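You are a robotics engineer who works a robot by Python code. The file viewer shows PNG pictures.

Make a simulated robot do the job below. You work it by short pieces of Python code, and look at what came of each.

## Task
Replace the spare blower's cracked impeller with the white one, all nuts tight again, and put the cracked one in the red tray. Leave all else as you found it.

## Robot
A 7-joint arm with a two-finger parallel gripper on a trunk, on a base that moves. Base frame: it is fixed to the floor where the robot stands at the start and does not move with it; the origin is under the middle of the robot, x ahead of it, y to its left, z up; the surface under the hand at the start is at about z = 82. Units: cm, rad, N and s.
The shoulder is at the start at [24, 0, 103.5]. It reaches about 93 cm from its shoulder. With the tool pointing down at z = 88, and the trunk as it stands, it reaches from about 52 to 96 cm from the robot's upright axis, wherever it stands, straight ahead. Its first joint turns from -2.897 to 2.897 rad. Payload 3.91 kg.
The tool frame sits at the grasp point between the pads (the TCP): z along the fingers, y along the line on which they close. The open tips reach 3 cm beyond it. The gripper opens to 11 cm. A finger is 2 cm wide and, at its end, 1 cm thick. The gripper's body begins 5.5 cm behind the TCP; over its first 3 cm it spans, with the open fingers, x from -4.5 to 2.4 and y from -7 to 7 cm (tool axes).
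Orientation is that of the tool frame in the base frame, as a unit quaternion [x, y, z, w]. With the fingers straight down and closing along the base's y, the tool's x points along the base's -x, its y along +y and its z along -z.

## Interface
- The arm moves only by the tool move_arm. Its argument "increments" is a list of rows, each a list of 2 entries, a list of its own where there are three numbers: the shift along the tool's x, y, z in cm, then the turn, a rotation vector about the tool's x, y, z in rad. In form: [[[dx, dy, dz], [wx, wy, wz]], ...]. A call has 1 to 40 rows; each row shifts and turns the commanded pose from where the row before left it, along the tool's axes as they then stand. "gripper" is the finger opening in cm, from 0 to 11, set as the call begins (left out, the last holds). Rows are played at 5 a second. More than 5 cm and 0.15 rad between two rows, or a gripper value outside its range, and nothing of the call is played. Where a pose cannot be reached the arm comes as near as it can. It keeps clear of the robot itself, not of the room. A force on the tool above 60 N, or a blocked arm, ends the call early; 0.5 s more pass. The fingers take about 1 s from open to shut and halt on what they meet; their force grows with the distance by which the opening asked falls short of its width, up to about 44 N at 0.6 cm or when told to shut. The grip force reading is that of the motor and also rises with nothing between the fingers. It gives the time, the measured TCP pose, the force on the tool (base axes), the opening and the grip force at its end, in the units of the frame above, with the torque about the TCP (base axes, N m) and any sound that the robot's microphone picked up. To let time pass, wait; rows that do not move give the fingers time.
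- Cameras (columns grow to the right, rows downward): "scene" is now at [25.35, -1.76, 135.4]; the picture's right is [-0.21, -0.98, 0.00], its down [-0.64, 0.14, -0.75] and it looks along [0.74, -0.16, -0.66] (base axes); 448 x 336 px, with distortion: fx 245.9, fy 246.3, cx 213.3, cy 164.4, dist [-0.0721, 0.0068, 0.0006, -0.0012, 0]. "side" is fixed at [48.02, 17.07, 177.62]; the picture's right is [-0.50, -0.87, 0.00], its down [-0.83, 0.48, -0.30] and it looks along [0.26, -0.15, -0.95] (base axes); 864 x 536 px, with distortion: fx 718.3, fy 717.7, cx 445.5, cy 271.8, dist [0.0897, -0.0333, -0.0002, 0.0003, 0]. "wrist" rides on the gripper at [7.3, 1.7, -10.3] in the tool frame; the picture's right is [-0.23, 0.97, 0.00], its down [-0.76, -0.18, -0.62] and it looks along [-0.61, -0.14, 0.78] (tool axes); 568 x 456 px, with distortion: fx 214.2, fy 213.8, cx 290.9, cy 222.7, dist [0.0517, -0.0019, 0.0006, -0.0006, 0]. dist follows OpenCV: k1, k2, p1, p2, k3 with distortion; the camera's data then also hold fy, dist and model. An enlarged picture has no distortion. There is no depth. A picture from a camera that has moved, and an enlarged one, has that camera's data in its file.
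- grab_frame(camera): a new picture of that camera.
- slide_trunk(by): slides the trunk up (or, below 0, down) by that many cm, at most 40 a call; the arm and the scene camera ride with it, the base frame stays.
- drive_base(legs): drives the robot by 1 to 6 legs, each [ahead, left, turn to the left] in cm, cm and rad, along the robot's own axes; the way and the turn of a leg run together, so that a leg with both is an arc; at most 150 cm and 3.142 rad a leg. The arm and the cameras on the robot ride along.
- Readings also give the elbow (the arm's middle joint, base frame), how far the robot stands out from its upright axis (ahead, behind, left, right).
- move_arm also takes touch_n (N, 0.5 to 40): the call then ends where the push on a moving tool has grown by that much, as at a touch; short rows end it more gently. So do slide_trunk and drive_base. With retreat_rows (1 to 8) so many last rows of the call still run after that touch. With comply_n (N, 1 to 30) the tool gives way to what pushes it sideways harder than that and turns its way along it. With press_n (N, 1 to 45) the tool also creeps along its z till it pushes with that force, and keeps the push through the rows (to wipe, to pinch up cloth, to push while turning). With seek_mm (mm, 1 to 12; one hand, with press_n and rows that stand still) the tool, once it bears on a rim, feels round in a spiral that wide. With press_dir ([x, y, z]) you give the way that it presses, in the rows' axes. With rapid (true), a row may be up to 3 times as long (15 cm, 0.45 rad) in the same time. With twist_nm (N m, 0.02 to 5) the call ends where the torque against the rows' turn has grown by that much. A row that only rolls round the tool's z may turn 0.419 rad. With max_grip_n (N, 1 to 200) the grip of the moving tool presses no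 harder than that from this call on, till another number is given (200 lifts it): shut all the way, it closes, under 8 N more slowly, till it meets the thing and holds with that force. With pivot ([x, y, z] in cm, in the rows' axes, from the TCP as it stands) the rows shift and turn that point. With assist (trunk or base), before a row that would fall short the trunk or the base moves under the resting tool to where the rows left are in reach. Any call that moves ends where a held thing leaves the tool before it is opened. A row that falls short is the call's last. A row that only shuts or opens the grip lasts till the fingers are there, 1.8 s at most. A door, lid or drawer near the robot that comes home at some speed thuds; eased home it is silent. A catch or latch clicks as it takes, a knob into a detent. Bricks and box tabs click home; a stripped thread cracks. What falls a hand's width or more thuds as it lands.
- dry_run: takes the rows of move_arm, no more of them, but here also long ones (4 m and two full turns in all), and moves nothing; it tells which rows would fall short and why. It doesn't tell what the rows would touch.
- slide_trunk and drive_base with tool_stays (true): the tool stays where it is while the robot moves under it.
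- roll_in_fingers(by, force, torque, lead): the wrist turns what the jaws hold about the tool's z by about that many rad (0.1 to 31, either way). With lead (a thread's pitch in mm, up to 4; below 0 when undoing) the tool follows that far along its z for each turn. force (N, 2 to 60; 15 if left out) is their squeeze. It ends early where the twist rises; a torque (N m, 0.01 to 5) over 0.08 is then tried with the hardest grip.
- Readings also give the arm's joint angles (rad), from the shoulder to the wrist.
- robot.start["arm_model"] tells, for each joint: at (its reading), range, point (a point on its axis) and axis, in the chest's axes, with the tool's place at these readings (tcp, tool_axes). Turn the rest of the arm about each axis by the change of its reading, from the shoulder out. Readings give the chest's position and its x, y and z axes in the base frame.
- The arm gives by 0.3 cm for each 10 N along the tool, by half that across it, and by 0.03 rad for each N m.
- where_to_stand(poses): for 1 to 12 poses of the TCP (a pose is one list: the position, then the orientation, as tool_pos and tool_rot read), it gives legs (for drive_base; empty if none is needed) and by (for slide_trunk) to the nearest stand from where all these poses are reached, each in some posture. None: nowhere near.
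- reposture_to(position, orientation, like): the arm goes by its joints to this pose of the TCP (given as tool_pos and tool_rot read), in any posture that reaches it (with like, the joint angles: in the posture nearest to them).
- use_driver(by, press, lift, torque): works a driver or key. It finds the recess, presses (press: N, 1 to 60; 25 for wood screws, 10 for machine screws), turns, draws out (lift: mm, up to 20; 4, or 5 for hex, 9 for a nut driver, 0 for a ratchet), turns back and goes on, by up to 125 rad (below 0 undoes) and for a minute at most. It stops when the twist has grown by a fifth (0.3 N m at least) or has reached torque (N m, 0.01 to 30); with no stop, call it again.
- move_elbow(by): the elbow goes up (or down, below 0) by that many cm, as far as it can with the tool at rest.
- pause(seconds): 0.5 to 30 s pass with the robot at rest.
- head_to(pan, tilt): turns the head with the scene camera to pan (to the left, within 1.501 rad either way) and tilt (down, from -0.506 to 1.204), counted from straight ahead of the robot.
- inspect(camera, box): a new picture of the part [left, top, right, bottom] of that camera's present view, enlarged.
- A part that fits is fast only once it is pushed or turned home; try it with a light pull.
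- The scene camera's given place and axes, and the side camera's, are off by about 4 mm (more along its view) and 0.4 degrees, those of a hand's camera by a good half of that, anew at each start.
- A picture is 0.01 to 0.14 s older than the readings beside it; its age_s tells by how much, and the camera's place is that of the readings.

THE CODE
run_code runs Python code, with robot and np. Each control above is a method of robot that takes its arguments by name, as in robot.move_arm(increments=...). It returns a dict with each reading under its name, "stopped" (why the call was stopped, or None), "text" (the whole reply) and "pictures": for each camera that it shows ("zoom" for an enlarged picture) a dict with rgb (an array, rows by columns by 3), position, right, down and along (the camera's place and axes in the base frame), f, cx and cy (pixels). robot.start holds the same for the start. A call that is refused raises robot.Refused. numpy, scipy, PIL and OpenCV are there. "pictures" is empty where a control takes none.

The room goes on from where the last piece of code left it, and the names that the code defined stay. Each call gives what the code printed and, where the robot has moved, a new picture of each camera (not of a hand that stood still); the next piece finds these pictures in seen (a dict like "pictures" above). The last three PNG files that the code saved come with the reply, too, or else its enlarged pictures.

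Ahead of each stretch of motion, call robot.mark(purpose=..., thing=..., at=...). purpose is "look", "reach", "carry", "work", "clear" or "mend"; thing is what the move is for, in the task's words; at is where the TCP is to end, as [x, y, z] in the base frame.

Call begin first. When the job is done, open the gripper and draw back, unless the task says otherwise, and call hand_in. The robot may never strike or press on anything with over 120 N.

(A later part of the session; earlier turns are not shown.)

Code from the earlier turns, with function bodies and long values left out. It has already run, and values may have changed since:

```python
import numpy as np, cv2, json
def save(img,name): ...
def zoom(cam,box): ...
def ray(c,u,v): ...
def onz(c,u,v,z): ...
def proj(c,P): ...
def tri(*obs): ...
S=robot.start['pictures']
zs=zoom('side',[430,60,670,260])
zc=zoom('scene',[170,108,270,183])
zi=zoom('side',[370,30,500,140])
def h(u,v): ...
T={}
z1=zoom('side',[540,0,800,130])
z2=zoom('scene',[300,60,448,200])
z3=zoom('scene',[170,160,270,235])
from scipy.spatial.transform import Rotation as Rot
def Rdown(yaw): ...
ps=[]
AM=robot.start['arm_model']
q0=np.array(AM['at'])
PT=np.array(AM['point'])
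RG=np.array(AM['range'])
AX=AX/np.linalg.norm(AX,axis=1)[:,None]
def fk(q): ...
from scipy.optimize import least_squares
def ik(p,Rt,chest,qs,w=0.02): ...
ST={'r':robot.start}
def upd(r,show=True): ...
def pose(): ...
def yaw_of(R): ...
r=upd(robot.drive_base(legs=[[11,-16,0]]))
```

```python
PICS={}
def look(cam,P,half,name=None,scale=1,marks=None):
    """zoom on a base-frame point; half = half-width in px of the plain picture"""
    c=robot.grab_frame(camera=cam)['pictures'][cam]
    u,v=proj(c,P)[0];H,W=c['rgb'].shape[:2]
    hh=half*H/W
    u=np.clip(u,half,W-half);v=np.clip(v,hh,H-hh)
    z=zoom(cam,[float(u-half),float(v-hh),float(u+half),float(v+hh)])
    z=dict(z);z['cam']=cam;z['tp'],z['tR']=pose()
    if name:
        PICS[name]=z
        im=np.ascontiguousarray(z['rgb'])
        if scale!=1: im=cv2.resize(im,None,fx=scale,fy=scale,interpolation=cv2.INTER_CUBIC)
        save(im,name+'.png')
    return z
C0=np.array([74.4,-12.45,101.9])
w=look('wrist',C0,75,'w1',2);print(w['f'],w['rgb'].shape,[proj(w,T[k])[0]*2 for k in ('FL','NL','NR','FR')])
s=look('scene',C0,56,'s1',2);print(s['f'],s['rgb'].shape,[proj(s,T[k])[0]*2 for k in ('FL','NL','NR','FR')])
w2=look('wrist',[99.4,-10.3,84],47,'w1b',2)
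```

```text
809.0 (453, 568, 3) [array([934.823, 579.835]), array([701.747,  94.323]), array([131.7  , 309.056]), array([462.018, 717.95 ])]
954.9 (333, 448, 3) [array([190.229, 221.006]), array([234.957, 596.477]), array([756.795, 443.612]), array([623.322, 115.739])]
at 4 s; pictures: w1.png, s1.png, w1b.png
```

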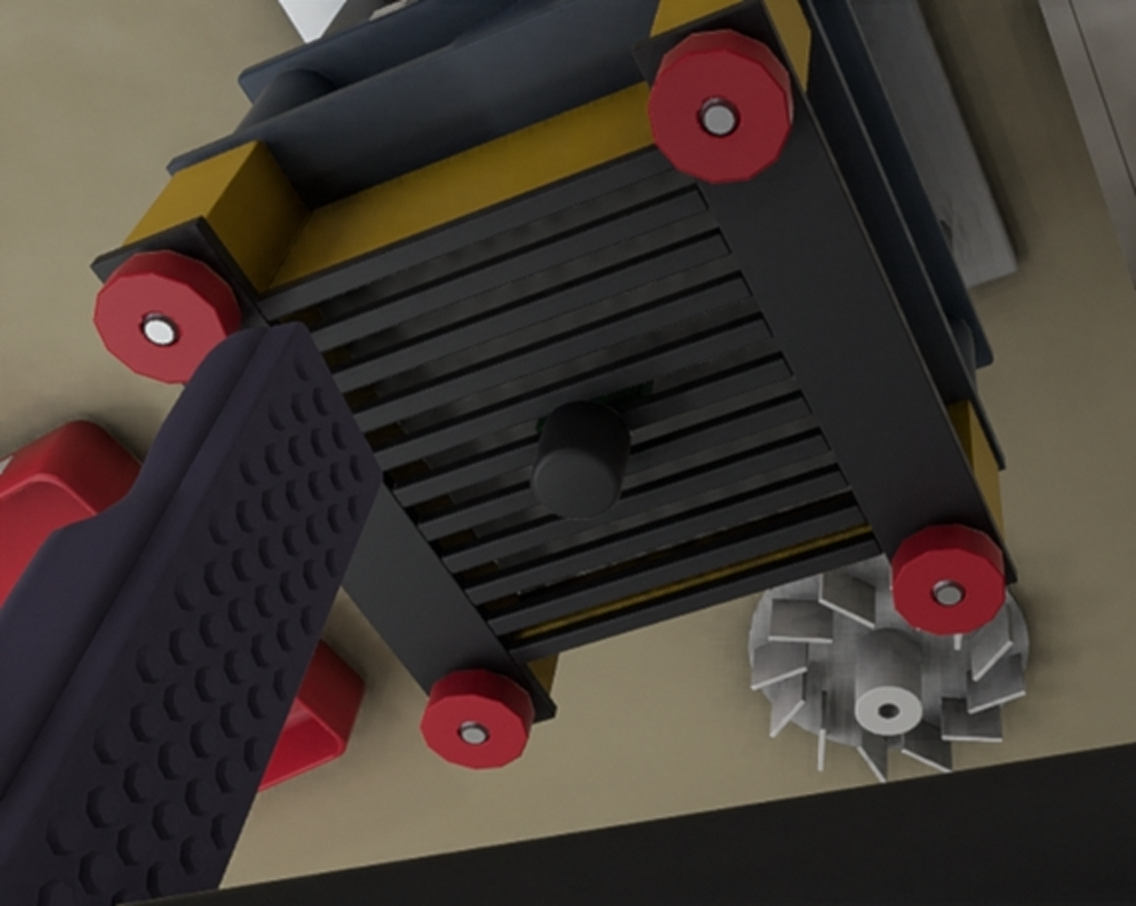

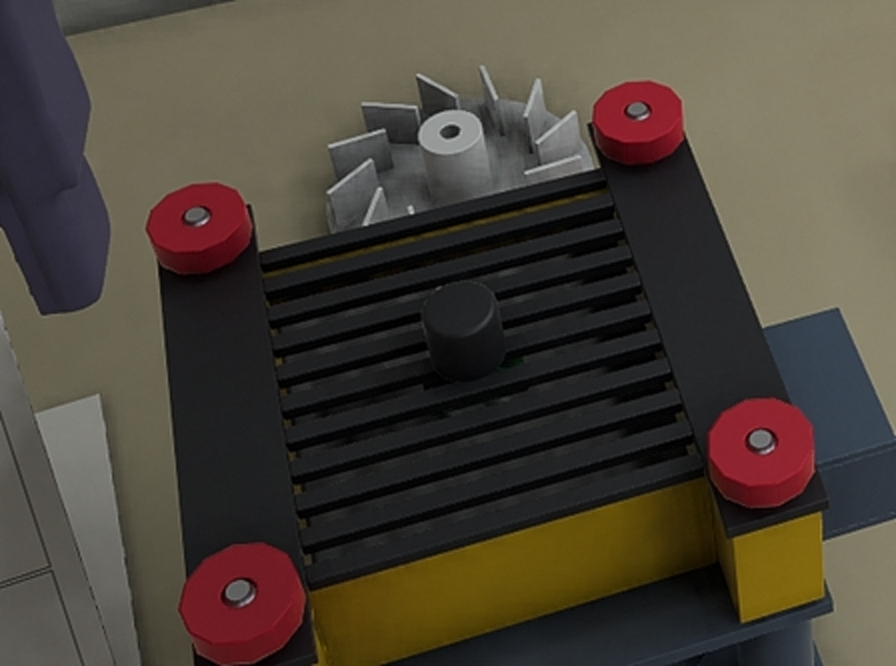

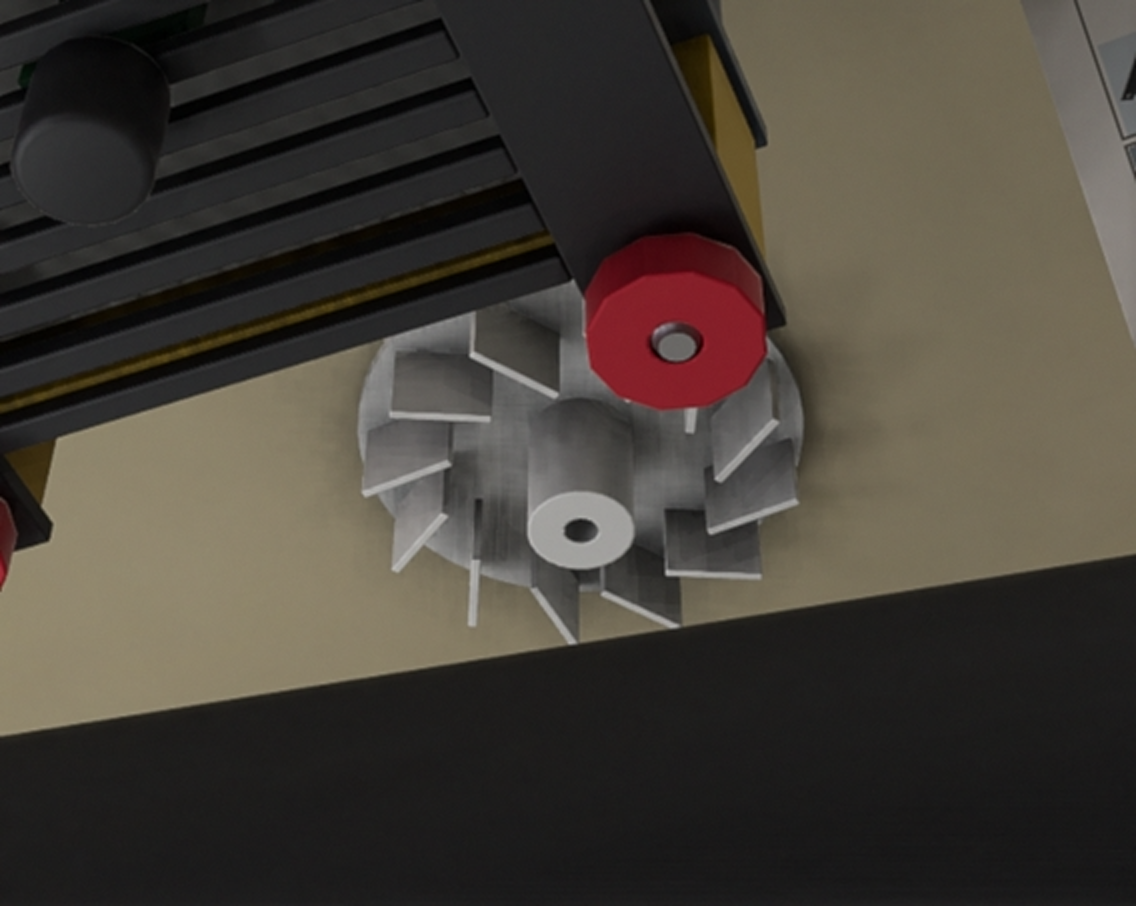

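```python
OBS=[]  # (cam dict, point name, u, v)
def addobs(c,cam,sc,**pts):
    for k,(u,v) in pts.items():
        OBS.append((c,cam,k,(u+.5)/sc-.5,(v+.5)/sc-.5))
addobs(zs,'side',1,FL=(209.5,236),NL=(420,474),NR=(668,284),FR=(454,60.5))
addobs(zi,'side',1,hub=(417,227.5))
addobs(zc,'scene',2,FL=(101,139),NL=(241.5,423),NR=(754,309.5))
addobs(PICS['s1'],'scene',2,FL=(196,215),NL=(238,592),NR=(761,439),FR=(637,109.5),hub=(450,131))
addobs(PICS['w1'],'wrist',2,FL=(947.5,594),NL=(718,119),NR=(158,331),FR=(473,734))
addobs(PICS['w1b'],'wrist',2,FL=(678,346),hub=(581,530))
TH=np.radians(8.2); YW=TH-np.pi/2
def plan(pts,R1=None,start=None,vmax=4.0,acc=1.3,rad=4.0,rot_span=(0,1),vend=0.6):
    """smooth path through corner points; returns list of (p,R)"""
    p0,R0=start if start is not None else pose()
    if R1 is None: R1=R0
    W=[np.array(p0,float)]+[np.array(p,float) for p in pts]
    D=[W[0]]
    for i in range(1,len(W)-1):
        a,b,c=W[i-1],W[i],W[i+1]
        la,lc=np.linalg.norm(a-b),np.linalg.norm(c-b)
        if la<1e-6 or lc<1e-6: continue
        rr=rad[i-1] if hasattr(rad,'__len__') else rad
        ra=min(rr,la*(.5 if i>1 else 1));rc=min(rr,lc*(.5 if i<len(W)-2 else 1))
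        A=b+(a-b)/la*ra;Cc=b+(c-b)/lc*rc
        for t in np.linspace(0,1,12): D.append((1-t)**2*A+2*t*(1-t)*b+t*t*Cc)
    D.append(W[-1]);D=np.array(D)
    s=np.r_[0,np.cumsum(np.linalg.norm(np.diff(D,axis=0),axis=1))];L=s[-1]
    rv=(R1*R0.inv()).as_rotvec();ang=np.linalg.norm(rv)
    def fr(x):
        t=np.clip((x/max(L,1e-9)-rot_span[0])/(rot_span[1]-rot_span[0]),0,1) if L>1e-6 else 1.
        return t
    if L<0.05:
        n=max(1,int(np.ceil(ang/.13)));return [(W[0]+(W[-1]-W[0])*(k/n),Rot.from_rotvec(rv*k/n)*R0) for k in range(1,n+1)]
    g=np.linspace(0,L,600)
    v=np.minimum(vmax,np.minimum(np.sqrt(vend**2+2*acc*g),np.sqrt(vend**2+1.4*acc*(L-g))))
    if ang>1e-3:
        vr=.135*L*(rot_span[1]-rot_span[0])/ang
        m=(g/L>=rot_span[0]-.03)&(g/L<=rot_span[1]+.03);v[m]=np.minimum(v[m],vr)
    t=np.r_[0,np.cumsum(np.diff(g)/((v[1:]+v[:-1])/2))];n=max(1,int(np.ceil(t[-1])))
    out=[]
    for k in range(1,n+1):
        x=np.interp(t[-1]*k/n,t,g)
        out.append((np.array([np.interp(x,s,D[:,j]) for j in range(3)]),Rot.from_rotvec(rv*fr(x))*R0))
    return out
def torows(seq,start=None):
    p,R=start if start is not None else pose();rows=[]
    for q,Q in seq:
        rows.append([[float(x) for x in R.inv().apply(q-p)],[float(x) for x in (R.inv()*Q).as_rotvec()]]);p,R=q,Q
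    return rows
Z=[[0,0,0],[0,0,0]]
def go(pts,yaw=None,R=None,gripper=None,still=0,start=None,kw={},**k):
    if yaw is not None: R=Rdown(yaw)
    seq=plan(pts,R,start=start,**k);rows=torows(seq,start)+[Z]*still
    a=dict(kw)
    if gripper is not None: a['gripper']=gripper
    r=upd(robot.move_arm(increments=rows,**a));ST['cmd']=seq[-1]
    print('   rows',len(rows),'err',np.array(r['tool_pos'])-seq[-1][0],'rot err deg',np.degrees((Rot.from_quat(r['tool_rot'])*seq[-1][1].inv()).as_rotvec()).round(2))
    return r
seq=plan([[66.5,-6.6,112],[66.5,-6.6,108]],Rdown(YW))
print(robot.dry_run(increments=torows(seq))['text'][:600])
r=go([[66.5,-6.6,112],[66.5,-6.6,108]],yaw=YW,gripper=5.0)
print(r['joint angles'],r['elbow'])
w=look('wrist',T['NL'],47,'w2',1.5);print(proj(w,T['NL'])*1.5)
w=look('wrist',C0,150,'w2b',2);print([proj(w,T[k])[0]*2 for k in ('FL','NL','NR','FR')])
```

```text
every row is in reach
t=7.3 pos [ 66.7   -6.55 107.83] yaw -81.81 tilt [-0.11  0.4 ] F [0.0, 0.4, -0.2] T [0.02, 0.0, 0.0] w 5.0 gf 0.1 q7 -0.307  
   > joints allow a turn about the tool's z of: [3.316, -2.793]
   rows 12 err [ 0.2   0.05 -0.17] rot err deg [ 0.4   0.11 -0.01]
[0.946, 1.868, -1.241, 2.295, -1.127, 1.602, -0.307] [57.67, -41.75, 125.55]
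[[425.611 337.339]]
[array([973.178, 108.642]), array([253.067, 261.914]), array([356.734, 663.034]), array([832.836, 591.279])]
at 7 s; pictures: scene, wrist, side, w2.png, w2b.png
```

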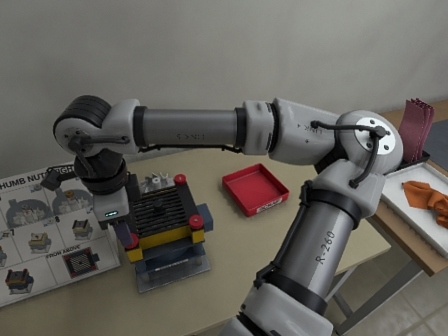

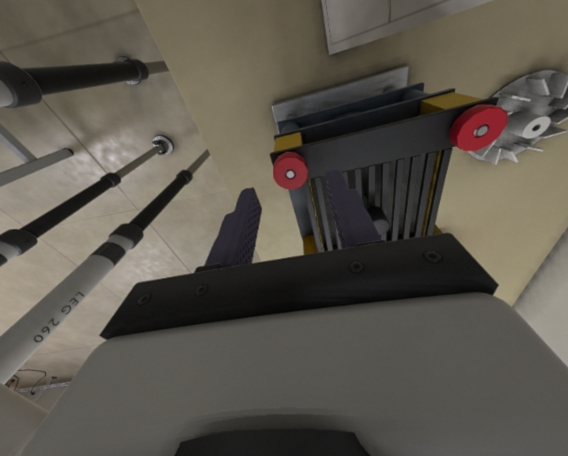

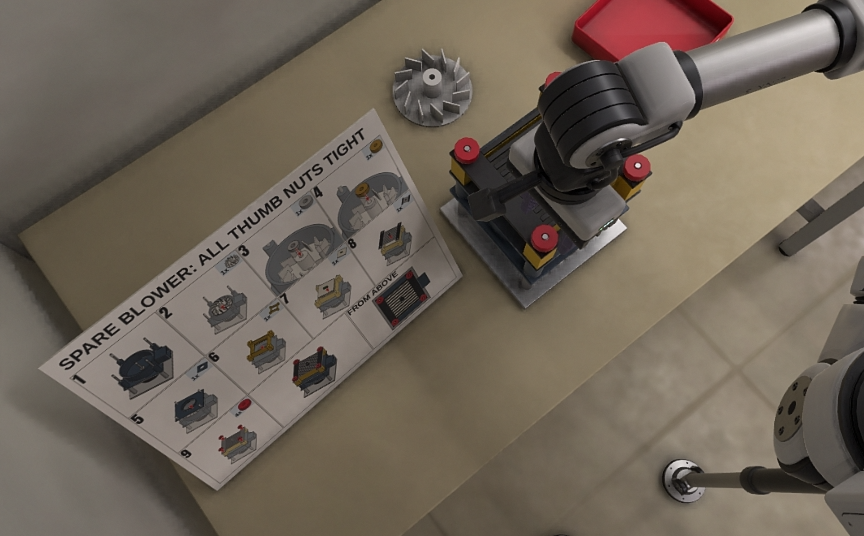

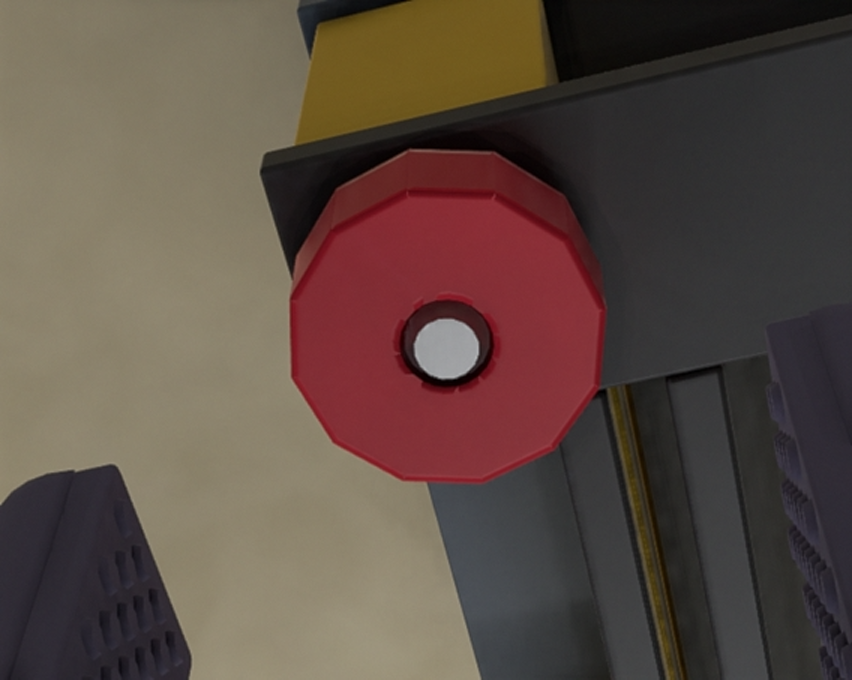

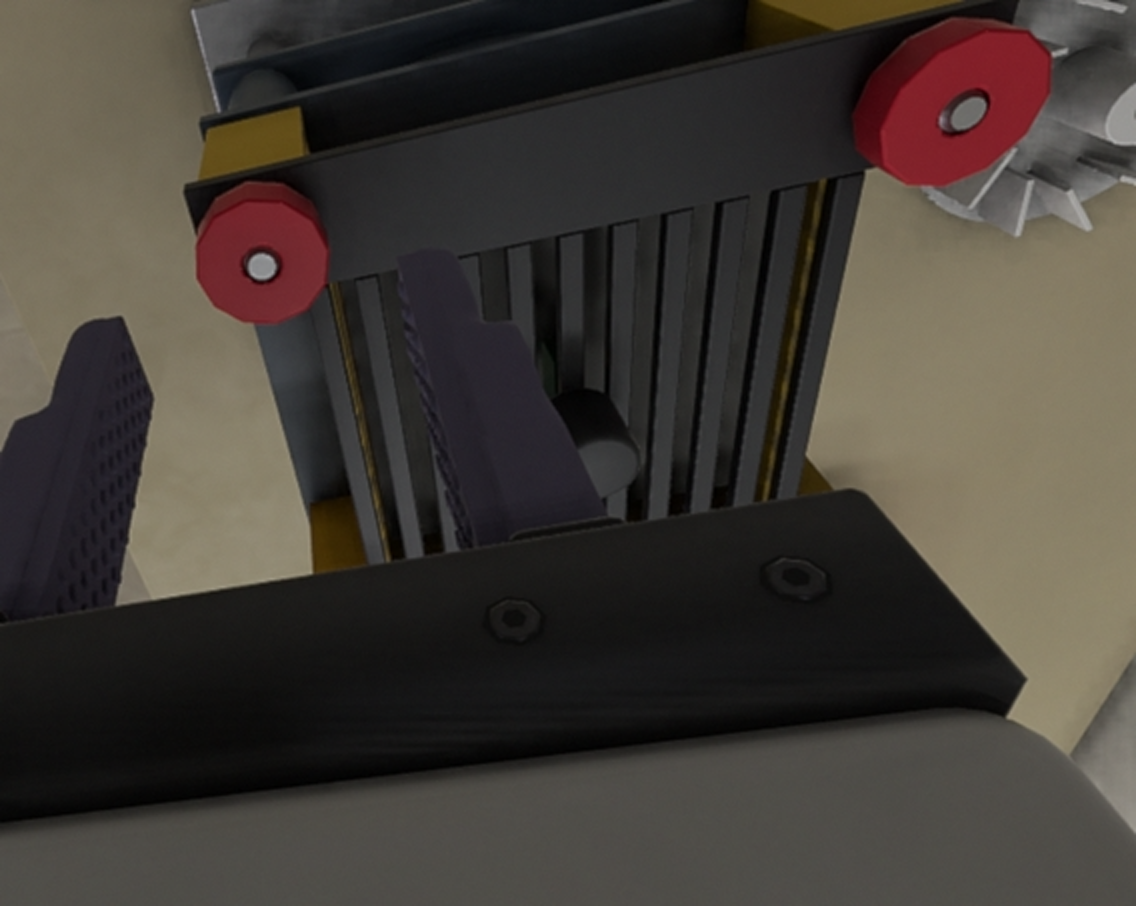

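```python
addobs(PICS['w2'],'wrist',1.5,NL=(446.5,349))
addobs(PICS['w2b'],'wrist',2,FL=(966,112))
w=look('wrist',[99.4,-10.3,86],47,'w2c',1.5)
s=look('scene',C0,56,'s2',2)
CAL={'side':np.zeros(6),'scene':np.zeros(6),'wrist':np.zeros(6)}
SIG={'side':np.r_[.4,.4,.7,[np.radians(.4)]*3],'scene':np.r_[.4,.4,.7,[np.radians(.4)]*3],'wrist':np.r_[.22,.22,.4,[np.radians(.25)]*3]}
def corr(c,cam=None,cal=None):
    cam=cam or c['cam'];d=(cal or CAL)[cam]
    R=np.array([c['right'],c['down'],c['along']]).T
    U,_,V=np.linalg.svd(R);R=U@V
    R2=R@Rot.from_rotvec(d[3:]).as_matrix()
    o={k:v for k,v in c.items() if k!='rgb'}
    o.update(position=np.array(c['position'])+R@d[:3],right=R2[:,0],down=R2[:,1],along=R2[:,2]);return o
SG={'FL':(1,1),'NL':(-1,1),'NR':(-1,-1),'FR':(1,-1)}
def studs(b):
    c,s_=np.cos(b[3]),np.sin(b[3])
    return {k:np.array([b[0]+b[4]*(i*c-j*s_),b[1]+b[4]*(i*s_+j*c),b[2]]) for k,(i,j) in SG.items()}
PTS={'hub':np.array([99.4,-10.3,86.])}
BL=np.array([74.4,-12.45,101.9,TH,7.0])
EXTRA=[]
def BA(verbose=True):
    global BL
    names=sorted({o[2] for o in OBS}-set(SG));cams=['side','scene','wrist']
    x0=np.r_[BL,np.concatenate([CAL[c] for c in cams]),np.concatenate([PTS[n] for n in names])]
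    def un(x):
        cal={c:x[5+6*i:11+6*i] for i,c in enumerate(cams)};P=studs(x[:5])
        for i,n in enumerate(names):P[n]=x[23+3*i:26+3*i]
        return cal,P
    def res(x,raw=False):
        cal,P=un(x);out=[];rr=[]
        for c,cam,k,u,v in OBS:
            cc=corr(c,cam,cal);dist=np.linalg.norm(P[k]-cc['position'])
            e=(proj(cc,P[k])[0]-[u,v])/c['f']*dist
            sg=np.hypot(0.02,dist*(0.0012 if cam!='side' else 0.0004))
            out+=list(e/sg);rr.append((cam,k,e.round(3)))
        if raw:return rr
        for c in cams: out+=list(cal[c]/SIG[c])
        for f in EXTRA: out+=list(np.atleast_1d(f(P,cal)))
        return np.array(out)
    s=least_squares(res,x0);cal,P=un(s.x);BL=s.x[:5].copy()
    cov=np.linalg.pinv(s.jac.T@s.jac);sd=np.sqrt(np.diag(cov))
    for c in cams:CAL[c]=cal[c].copy()
    for k in P:PTS[k]=P[k].copy()
    if verbose:
        print('cost',s.cost,'blower',BL[:3],np.degrees(BL[3]),BL[4],'sd',sd[:5])
        for i,c in enumerate(cams):print(c,CAL[c][:3],np.degrees(CAL[c][3:]),'sd',sd[5+6*i:8+6*i])
        for k in P:print(k,P[k])
        if verbose>1:
            for r_ in res(s.x,True):print(r_)
BA(2)
```

```text
cost 4.1385997528927065 blower [ 74.636 -12.32  101.78 ] 8.359839713667068 7.0039980854324195 sd [0.066 0.067 0.256 0.003 0.023]
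side [ 0.048 -0.021 -0.3  ] [ 0.07  -0.148 -0.017] sd [0.28  0.252 0.352]
scene [-0.115  0.171  0.243] [ 0.087 -0.267 -0.218] sd [0.204 0.234 0.2  ]
wrist [ 0.009 -0.137 -0.466] [ 0.259 -0.123  0.141] sd [0.086 0.156 0.205]
FL [ 80.547  -4.372 101.78 ]
NL [ 66.688  -6.408 101.78 ]
NR [ 68.724 -20.268 101.78 ]
FR [ 82.583 -18.231 101.78 ]
hub [ 99.823 -10.245  85.816]
('side', 'FL', array([ 0.004, -0.005]))
('side', 'NL', array([0.007, 0.004]))
('side', 'NR', array([-0.008,  0.009]))
('side', 'FR', array([ 0.002, -0.012]))
('side', 'hub', array([-0.006,  0.004]))
('scene', 'FL', array([-0.007,  0.011]))
('scene', 'NL', array([-0.001,  0.014]))
('scene', 'NR', array([ 0.006, -0.011]))
('scene', 'FL', array([-0.017,  0.021]))
('scene', 'NL', array([ 0.025, -0.007]))
('scene', 'NR', array([-0.01 ,  0.007]))
('scene', 'FR', array([-0.005, -0.017]))
('scene', 'hub', array([-0.006, -0.026]))
('wrist', 'FL', array([ 0.018, -0.004]))
('wrist', 'NL', array([-0.002, -0.013]))
('wrist', 'NR', array([0.016, 0.021]))
('wrist', 'FR', array([0.011, 0.027]))
('wrist', 'FL', array([-0.041, -0.038]))
('wrist', 'hub', array([-0.025, -0.007]))
('wrist', 'NL', array([-0.008, -0.016]))
('wrist', 'FL', array([0.01 , 0.016]))
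at 7 s; pictures: w2c.png, s2.png
```

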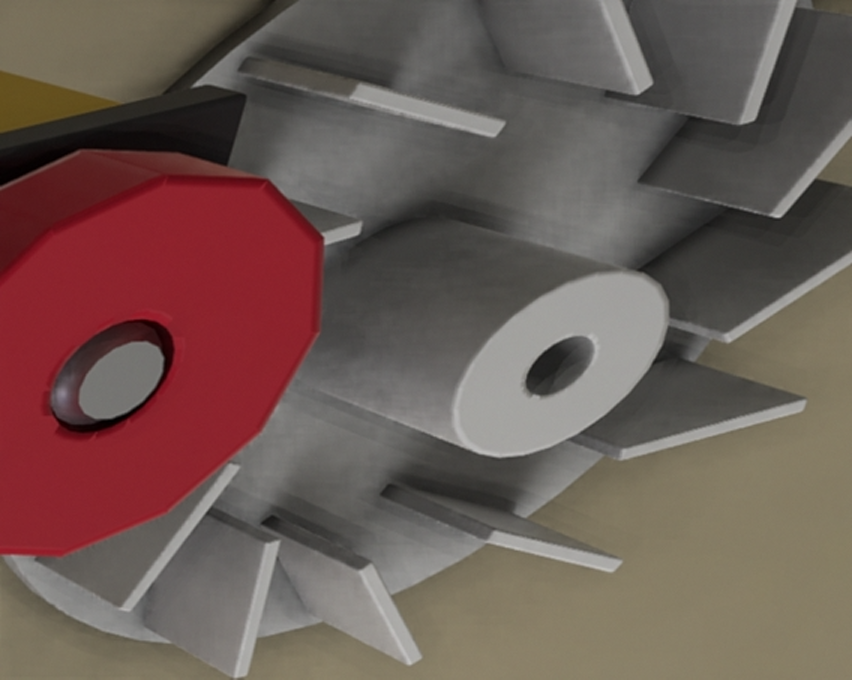

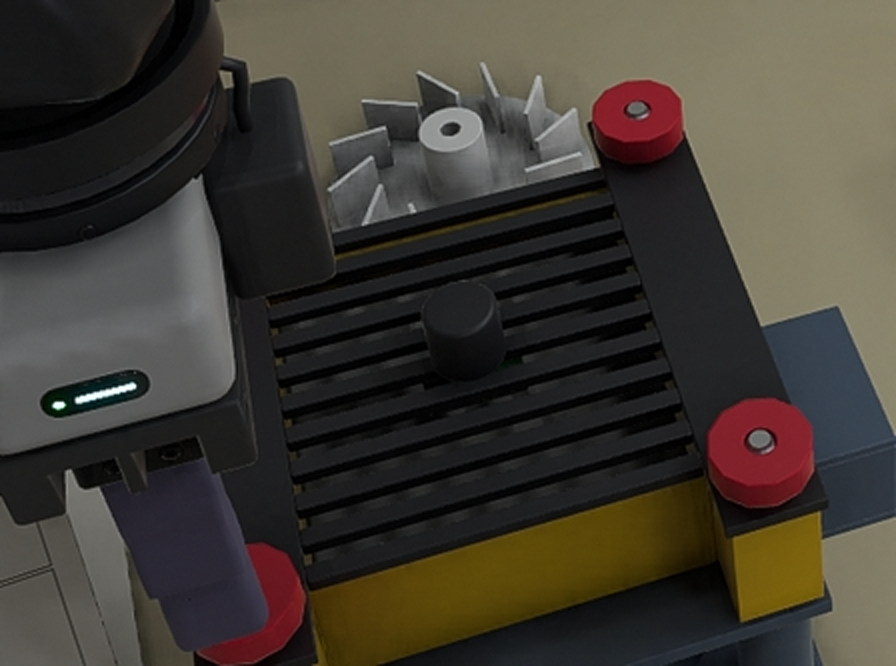

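```python
addobs(PICS['w2c'],'wrist',1.5,hub=(560,366),FL=(121,380))
addobs(PICS['s2'],'scene',2,NR=(761,439),FR=(637,109),hub=(451,129))
def toolpt(p): 
    a,R=pose();return a+R.apply(p)
def draw(z,P,sc=1,name=None,col=(0,255,0),im=None,rad=2,raw=False):
    if im is None: im=cv2.resize(np.ascontiguousarray(z['rgb']),None,fx=sc,fy=sc,interpolation=cv2.INTER_CUBIC)
    for u,v in proj(z if raw else corr(z),P):
        if abs(u)<5000 and abs(v)<5000: cv2.circle(im,(int(round(((u+.5)*sc-.5)*8)),int(round(((v+.5)*sc-.5)*8))),rad*8,col,-1,cv2.LINE_AA,3)
    if name:save(im,name+'.png')
    return im
def bright(z,g=0.6):
    z=dict(z);z['rgb']=(255*(z['rgb']/255.)**g).astype(np.uint8);return z
tips=[toolpt([x,y,3]) for x in (1,-1) for y in (-2.5,2.5)]
w=look('wrist',toolpt([0,0,2.5]),70,'w2d');draw(bright(w),tips,2,'w2d');print(proj(corr(w),tips)*2)
s=look('scene',toolpt([0,0,2.5]),37,'s2d');tips2=[toolpt([x,y,3]) for x in (1,-1) for y in (-3.5,-2.5)];draw(bright(s),tips2,2,'s2d');print(proj(corr(s),tips2)*2)
s=look('side',toolpt([0,0,2.5]),72,'d2d');draw(bright(s),tips,1,'d2d')
```

```text
[[268.746 412.416]
 [831.797 293.519]
 [339.133 592.576]
 [862.416 490.874]]
[[429.312 535.637]
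 [424.799 481.806]
 [560.064 497.32 ]
 [553.564 444.697]]
at 7 s; pictures: w2d.png, s2d.png, d2d.png
```

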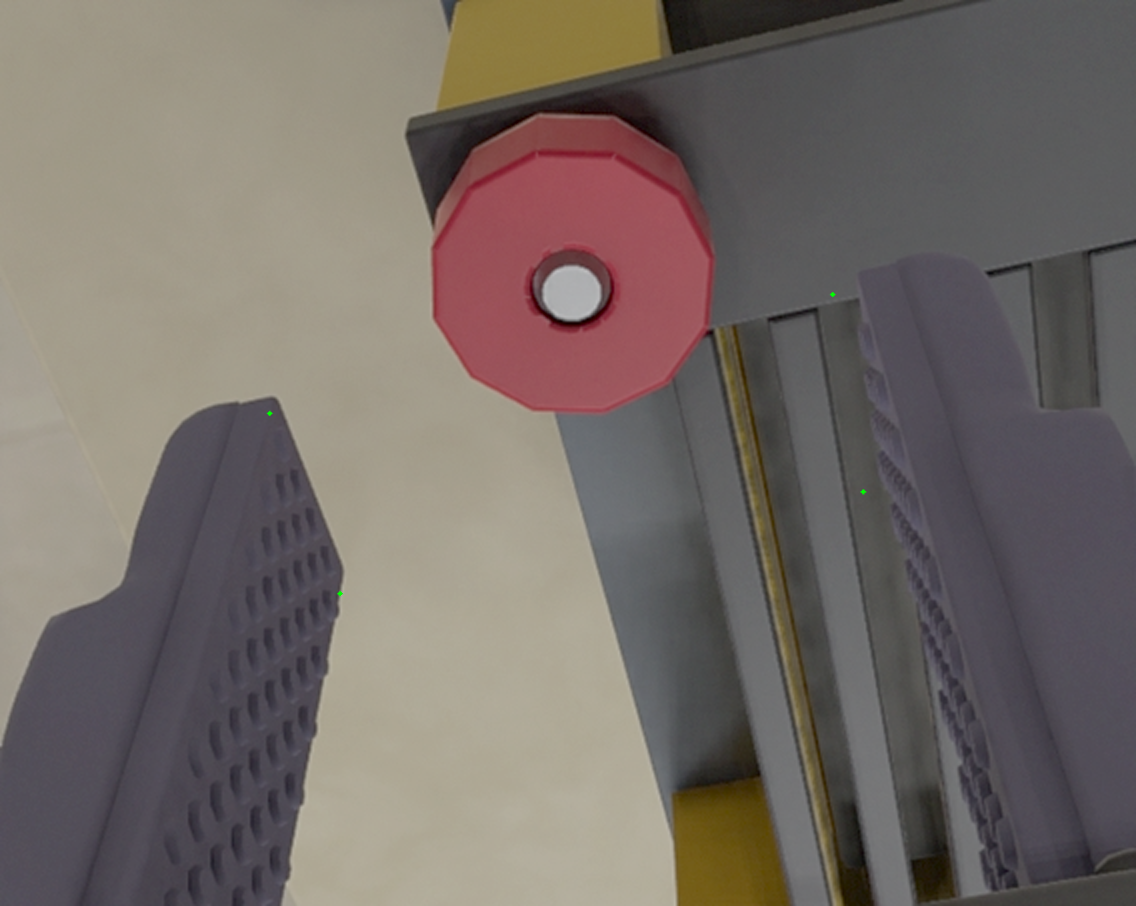

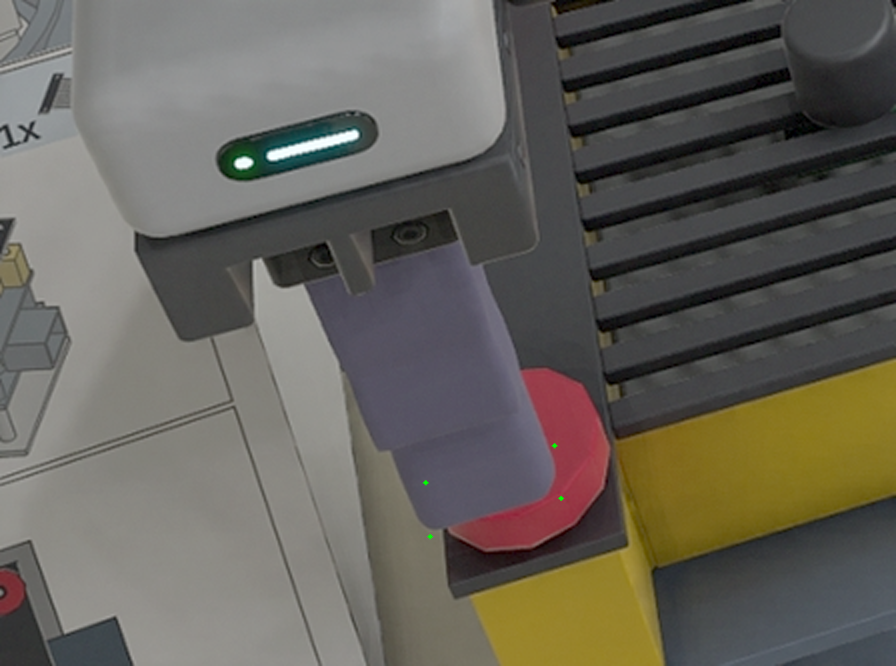

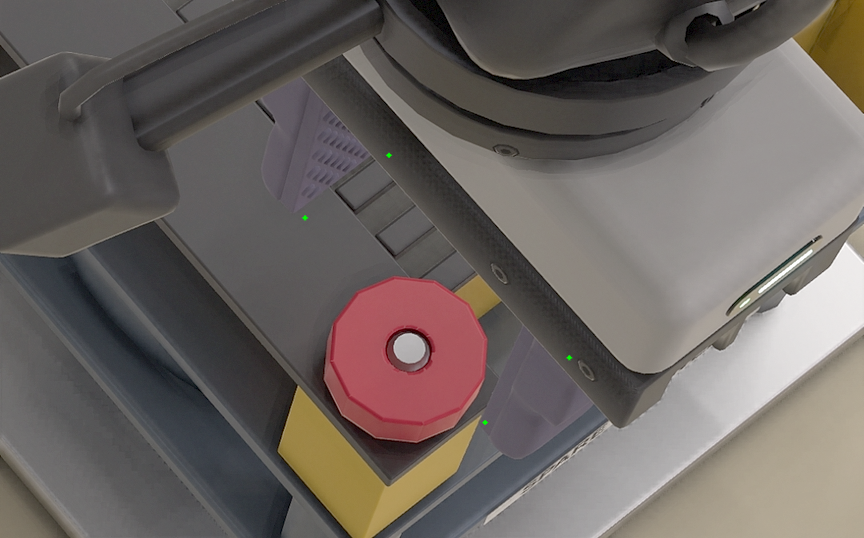

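```python
FOB=[('w2d',2,(277,397),(1,-1),5.0),('w2d',2,(860,270),(1,1),5.0),('w2d',2,(343,575),(-1,-1),5.0),('w1',2,(304,322),(1,-1),10.99),('w1',2,(383,472),(-1,-1),10.99)]
PTS['fg']=np.array([1.,0.,3.])
def fingres(P,cal):
    g=P['fg'];out=[(g[0]-1)/.06,g[1]/.1,(g[2]-3)/.06]
    for n,sc,(u,v),(i,j),wd in FOB:
        c=PICS[n];cc=corr(c,'wrist',cal);X=c['tp']+c['tR'].apply([i*g[0],j*(wd/2+g[1]),g[2]])
        e=(proj(cc,X)[0]-[(u+.5)/sc-.5,(v+.5)/sc-.5])/c['f']*15
        out+=list(e/.04)
    return np.array(out)
EXTRA[:]=[fingres]
import inspect as _i
_names_extra={'fg'}
src='''
def BA(verbose=True):
    global BL
    names=sorted(({o[2] for o in OBS}|_names_extra)-set(SG));cams=['side','scene','wrist']
    x0=np.r_[BL,np.concatenate([CAL[c] for c in cams]),np.concatenate([PTS[n] for n in names])]
    def un(x):
        cal={c:x[5+6*i:11+6*i] for i,c in enumerate(cams)};P=studs(x[:5])
        for i,n in enumerate(names):P[n]=x[23+3*i:26+3*i]
        return cal,P
    def res(x,raw=False):
        cal,P=un(x);out=[];rr=[]
        for c,cam,k,u,v in OBS:
            cc=corr(c,cam,cal);dist=np.linalg.norm(P[k]-cc['position'])
            e=(proj(cc,P[k])[0]-[u,v])/c['f']*dist
            sg=np.hypot(0.02,dist*(0.0012 if cam!='side' else 0.0004))
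            out+=list(e/sg);rr.append((cam,k,e.round(3)))
        if raw:return rr
        for c in cams: out+=list(cal[c]/SIG[c])
        for f in EXTRA: out+=list(np.atleast_1d(f(P,cal)))
        return np.array(out)
    s=least_squares(res,x0);cal,P=un(s.x);BL=s.x[:5].copy()
    cov=np.linalg.pinv(s.jac.T@s.jac);sd=np.sqrt(np.diag(cov))
    for c in cams:CAL[c]=cal[c].copy()
    for k in P:PTS[k]=P[k].copy()
    if verbose:
        print('cost',s.cost,'blower',BL[:3],np.degrees(BL[3]),BL[4],'sd',sd[:5])
        for i,c in enumerate(cams):print(c,CAL[c][:3],np.degrees(CAL[c][3:]),'sd',sd[5+6*i:8+6*i])
        for k in P:print(k,P[k])
        if verbose>1:
            for r_ in res(s.x,True):print(r_)
'''
exec(src)
BA(1);print(fingres(PTS,CAL))
c=corr(PICS['w2']);sc=1.5
def U(c,u,v,sc,z): return onz(c,(u+.5)/sc-.5,(v+.5)/sc-.5,z)
# nut top vertices and heights
vt=[(410,193),(496,195),(569,238),(604,309),(598,388),(557,448),(486,482),(404,479),(333,441),(292,376),(292,299),(333,228)]
for z in (101.4,101.6,101.8):
    V=np.array([U(c,*p,sc,z) for p in vt]);m=V.mean(0);print(z,m,np.linalg.norm(V-m,axis=1).mean())
print('vertex angles',np.degrees(np.arctan2(*(V-m)[:,[1,0]].T))%30)
for z in (100.2,100.4,100.6): print(z,U(c,411,150,sc,z),U(c,496,152,sc,z),'top',U(c,410,191,sc,z+1.2))
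print('grille corner',tri((corr(PICS['w2']),*[(x+.5)/1.5-.5 for x in (260,171)]),(corr(PICS['s2d']),*h(451,587)),(corr(PICS['d2d']),390,471)))
```

```text
cost 30.72492535964371 blower [ 74.507 -12.397 101.945] 8.116815653595372 6.993372751423556 sd [0.044 0.061 0.118 0.003 0.02 ]
side [ 0.043  0.031 -0.296] [ 0.141 -0.076  0.208] sd [0.244 0.237 0.278]
scene [-0.15   0.261  0.075] [ 0.212 -0.145 -0.126] sd [0.189 0.161 0.139]
wrist [-0.115 -0.003 -0.496] [ 0.357 -0.166  0.443] sd [0.041 0.047 0.106]
FL [ 80.442  -4.486 101.945]
NL [ 66.596  -6.461 101.945]
NR [ 68.571 -20.307 101.945]
FR [ 82.417 -18.332 101.945]
fg [0.978 0.092 3.005]
hub [ 99.603 -10.407  86.169]
[-0.371  0.918  0.082 -0.478  2.162 -0.743  2.254  0.199  1.748 -1.219 -4.278  0.001 -2.05 ]
101.4 [ 66.57   -6.639 101.4  ] 1.5208704414457352
101.6 [ 66.58   -6.546 101.6  ] 1.5030803476068115
101.8 [ 66.589  -6.454 101.8  ] 1.4852902537678847
vertex angles [7.828 7.891 7.841 8.121 7.054 8.84  9.005 7.921 7.143 7.442 7.717 7.477]
100.2 [ 66.349  -5.192 100.2  ] [ 67.153  -5.285 100.2  ] top [ 66.368  -5.137 101.4  ]
100.4 [ 66.36   -5.121 100.4  ] [ 67.156  -5.213 100.4  ] top [ 66.38   -5.061 101.6  ]
100.6 [ 66.371  -5.05  100.6  ] [ 67.158  -5.141 100.6  ] top [ 66.392  -4.986 101.8  ]
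grille corner (array([ 64.966,  -5.227, 100.448]), [0.07, 0.05, 0.11])
at 7 s; pictures: none, as the robot has not moved
```

```python
YN=np.radians(-97.2)
robot.mark(purpose='reach',thing='near-left red thumb nut',at=[66.62,-6.45,103.62])
r=go([[66.62,-6.45,106],[66.62,-6.45,103.62]],yaw=YN,gripper=4.4,vmax=1.2,rot_span=(0,.7),kw=dict(touch_n=4))
w=look('wrist',PTS['NL'],70,'w3');tips=[toolpt([x,y,3]) for x in (1,-1) for y in (-2.2,2.2)];draw(bright(w),tips+[PTS['NL']],2,'w3')
```

```text
t=9.5 pos [ 66.54  -6.46 103.87] yaw -97.29 tilt [-0.01 -0.16] F [0.0, 0.1, 0.0] T [-0.01, -0.02, 0.06] w 4.4 gf 0.1 q7 -0.026  
   > joints allow a turn about the tool's z of: [3.142, -2.967]
   rows 4 err [-0.08 -0.01  0.25] rot err deg [-0.16  0.01 -0.09]
at 10 s; pictures: scene, wrist, side, w3.png
```

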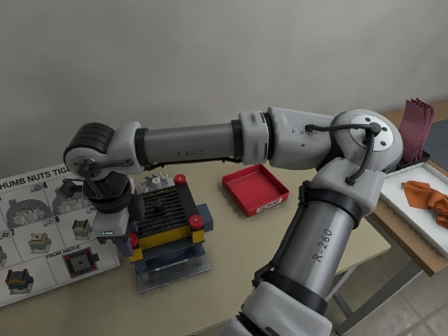

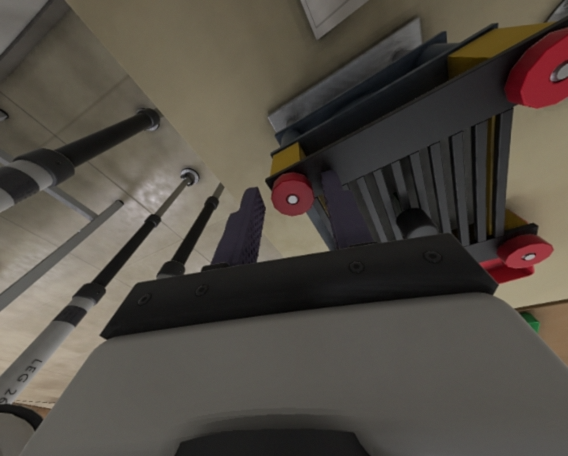

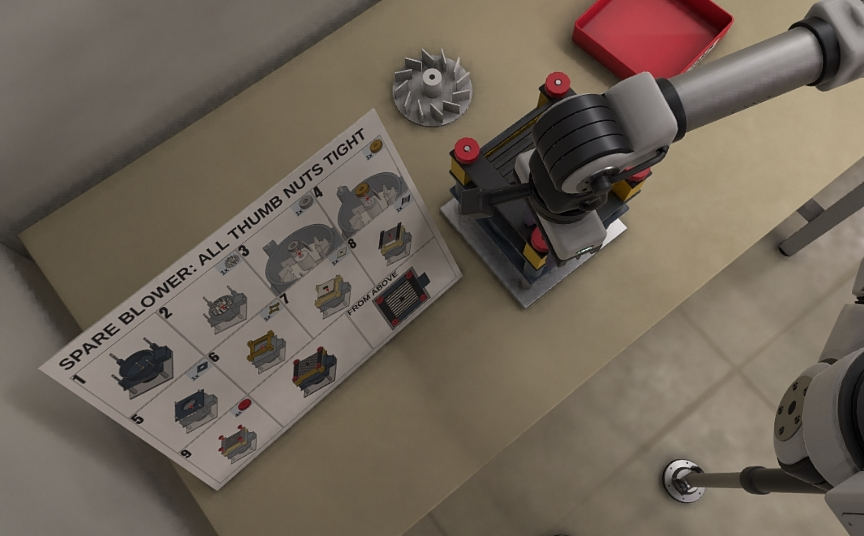

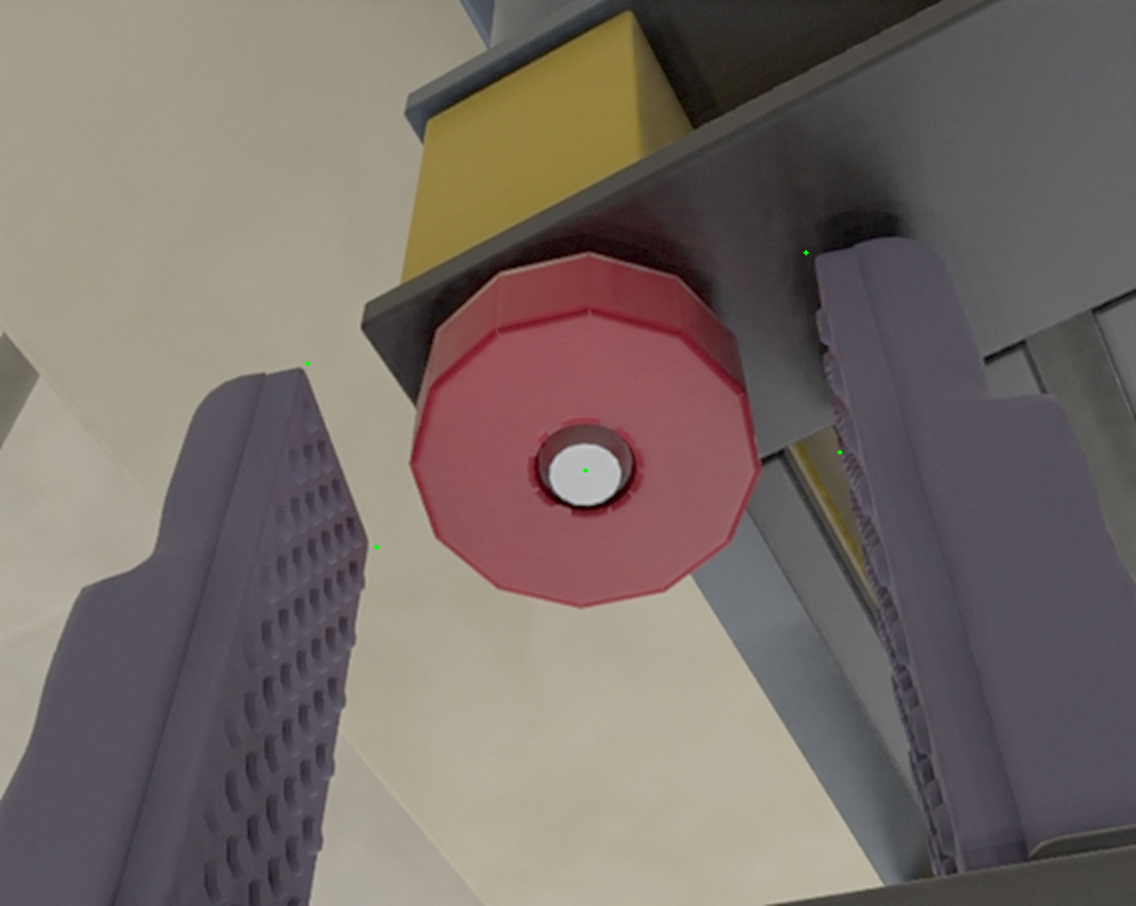

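```python
addobs(PICS['w3'],'wrist',2,NL=(585,474.5))
def step(d,gripper=None,still=0,turn=0,n=1,show=True,**kw):
    """small base-frame shift d (cm) and roll about tool z, in n rows"""
    p,R=pose();rows=[]
    for k in range(n):
        rows.append([[float(x) for x in R.inv().apply(np.array(d,float)/n)],[0,0,float(turn/n)]]);R=R*Rot.from_rotvec([0,0,turn/n])
    if gripper is not None:kw['gripper']=gripper
    r=upd(robot.move_arm(increments=rows+[Z]*still,**kw),show)
    if show:print('   moved',np.array(r['tool_pos'])-p)
    return r
r=step([0.07,0,-0.2],gripper=0,still=5,max_grip_n=20)
w=look('wrist',PTS['NL'],47,'w4');draw(bright(w),[PTS['NL'],toolpt([0,0,pose()[0][2]-PTS['NL'][2]])],1.5,'w4')
```

```text
t=11.1 pos [ 66.5   -6.58 103.71] yaw -97.29 tilt [-0.01 -0.16] F [1.0, 0.4, -0.4] T [0.0, 0.01, 0.04] w 2.81 gf 16.5 q7 -0.026  
   > mean force: [0.0, 0.05, -0.18]
   > joints allow a turn about the tool's z of: [3.142, -2.967]
   moved [-0.04 -0.12 -0.16]
at 11 s; pictures: scene, wrist, side, w4.png
```

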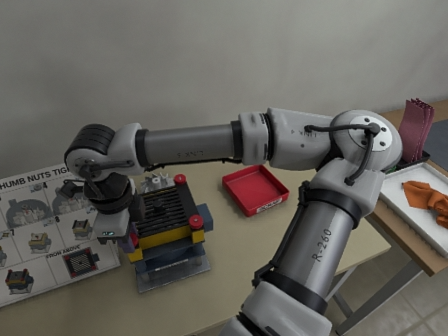

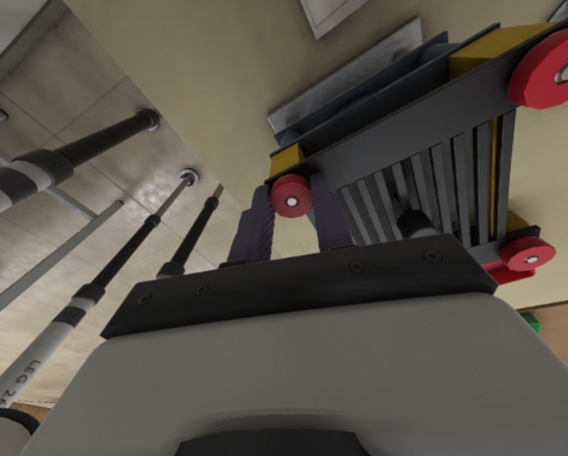

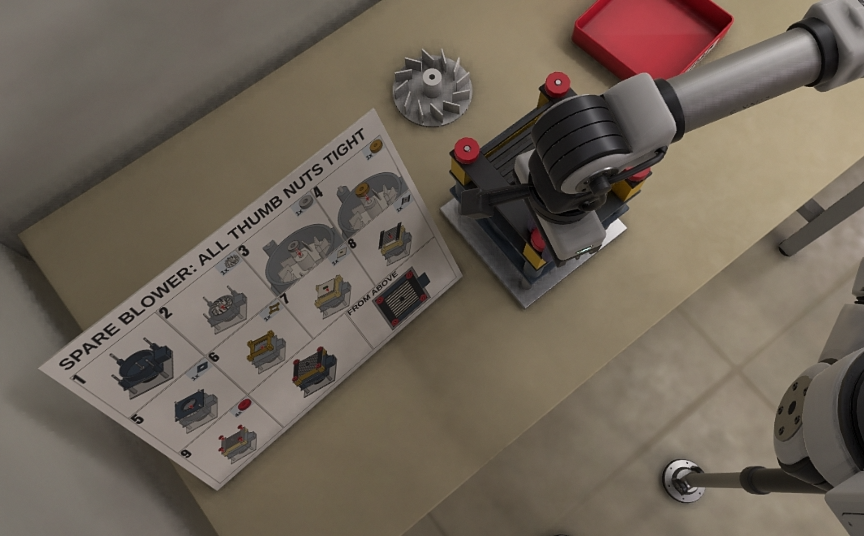

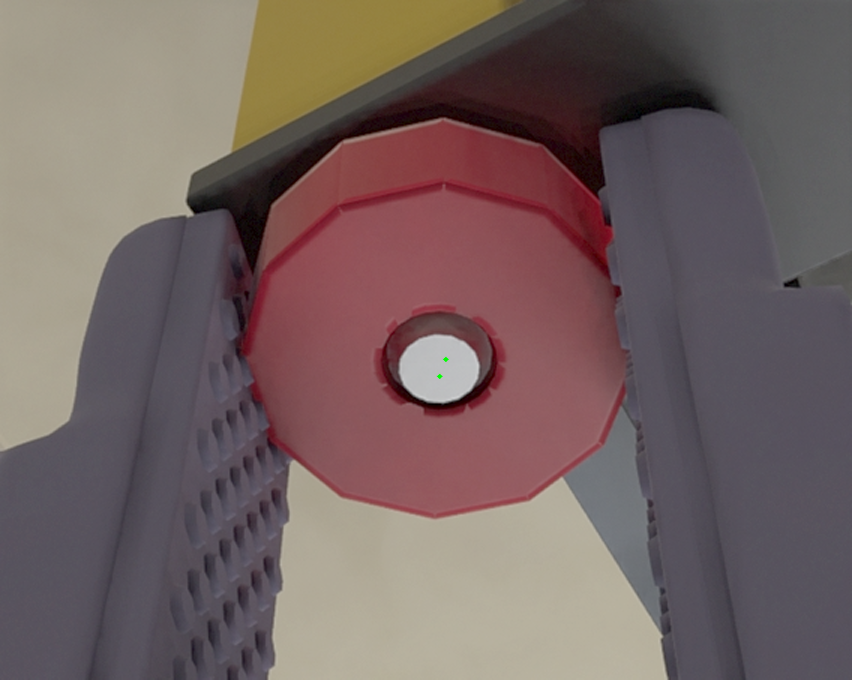

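```python
robot.mark(purpose='work',thing='near-left red thumb nut: undo',at=[66.6,-6.45,105])
log=[]
for k in range(8):
    r=step([0,0,0],turn=-0.025,gripper=0,max_grip_n=200,show=False,still=1 if k==0 else 0)
    log.append((round(np.degrees(yaw_of(pose()[1])),2),r['torque'],r['wrist_force'],r['gripper_width'],r['gripper_force'],r['time'],r['stopped']));print(log[-1])
    if k>=2 and abs(r['torque'][2])<0.6*max(abs(l[1][2]) for l in log):break
    if abs(r['torque'][2])>1.2:break
print(r['text'])
w=look('wrist',PTS['NL'],70,'w5');draw(bright(w),[PTS['NL']],2,'w5')
```

```text
(np.float64(-95.84), [0.0, 0.03, -0.08], [0.3, 0.2, 0.7], 2.79, 41.9, 11.6, None)
(np.float64(-94.46), [-0.02, 0.04, -0.08], [-3.3, 1.1, 1.0], 2.79, 42.2, 12.1, None)
(np.float64(-93.0), [0.0, -0.01, -0.08], [-3.8, 1.3, -0.1], 2.79, 42.1, 12.5, None)
(np.float64(-91.62), [0.05, -0.04, -0.06], [-3.7, 1.1, 0.4], 2.79, 42.0, 12.9, None)
(np.float64(-90.16), [0.02, 0.01, -0.08], [-3.2, 0.6, -0.3], 2.79, 42.3, 13.3, None)
(np.float64(-88.7), [0.02, -0.01, -0.02], [-3.5, 0.4, -0.3], 2.79, 42.3, 13.7, None)
time: 13.7
tool_pos: [66.5, -6.58, 103.71]
tool_rot: [0.699, 0.715, -0.001, 0.001]
wrist_force: [-3.5, 0.4, -0.3]
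torque: [0.02, -0.01, -0.02]
gripper_width: 2.79
gripper_force: 42.3
joint angles: [0.942, 1.859, -1.358, 2.346, -1.218, 1.52, -0.169]
elbow: [58.06, -41.61, 124.66]
joints allow a turn about the tool's z of: [3.316, -2.967]
trunk travel left (down, up): [-65.1, 3.2]
robot x, y, heading: [11.43, -16.2, 0.001]
stands out: [61.1, 34.0, 34.0, 34.0]
chest position: [25.07, -15.84, 113.72]
chest axes: [[1.0, 0.0, 0.0002], [0.0, 1.0, -0.0001], [-0.0002, 0.0001, 1.0]]
head pan, tilt: [-0.208, 0.716]
at 14 s; pictures: scene, wrist, side, w5.png
```

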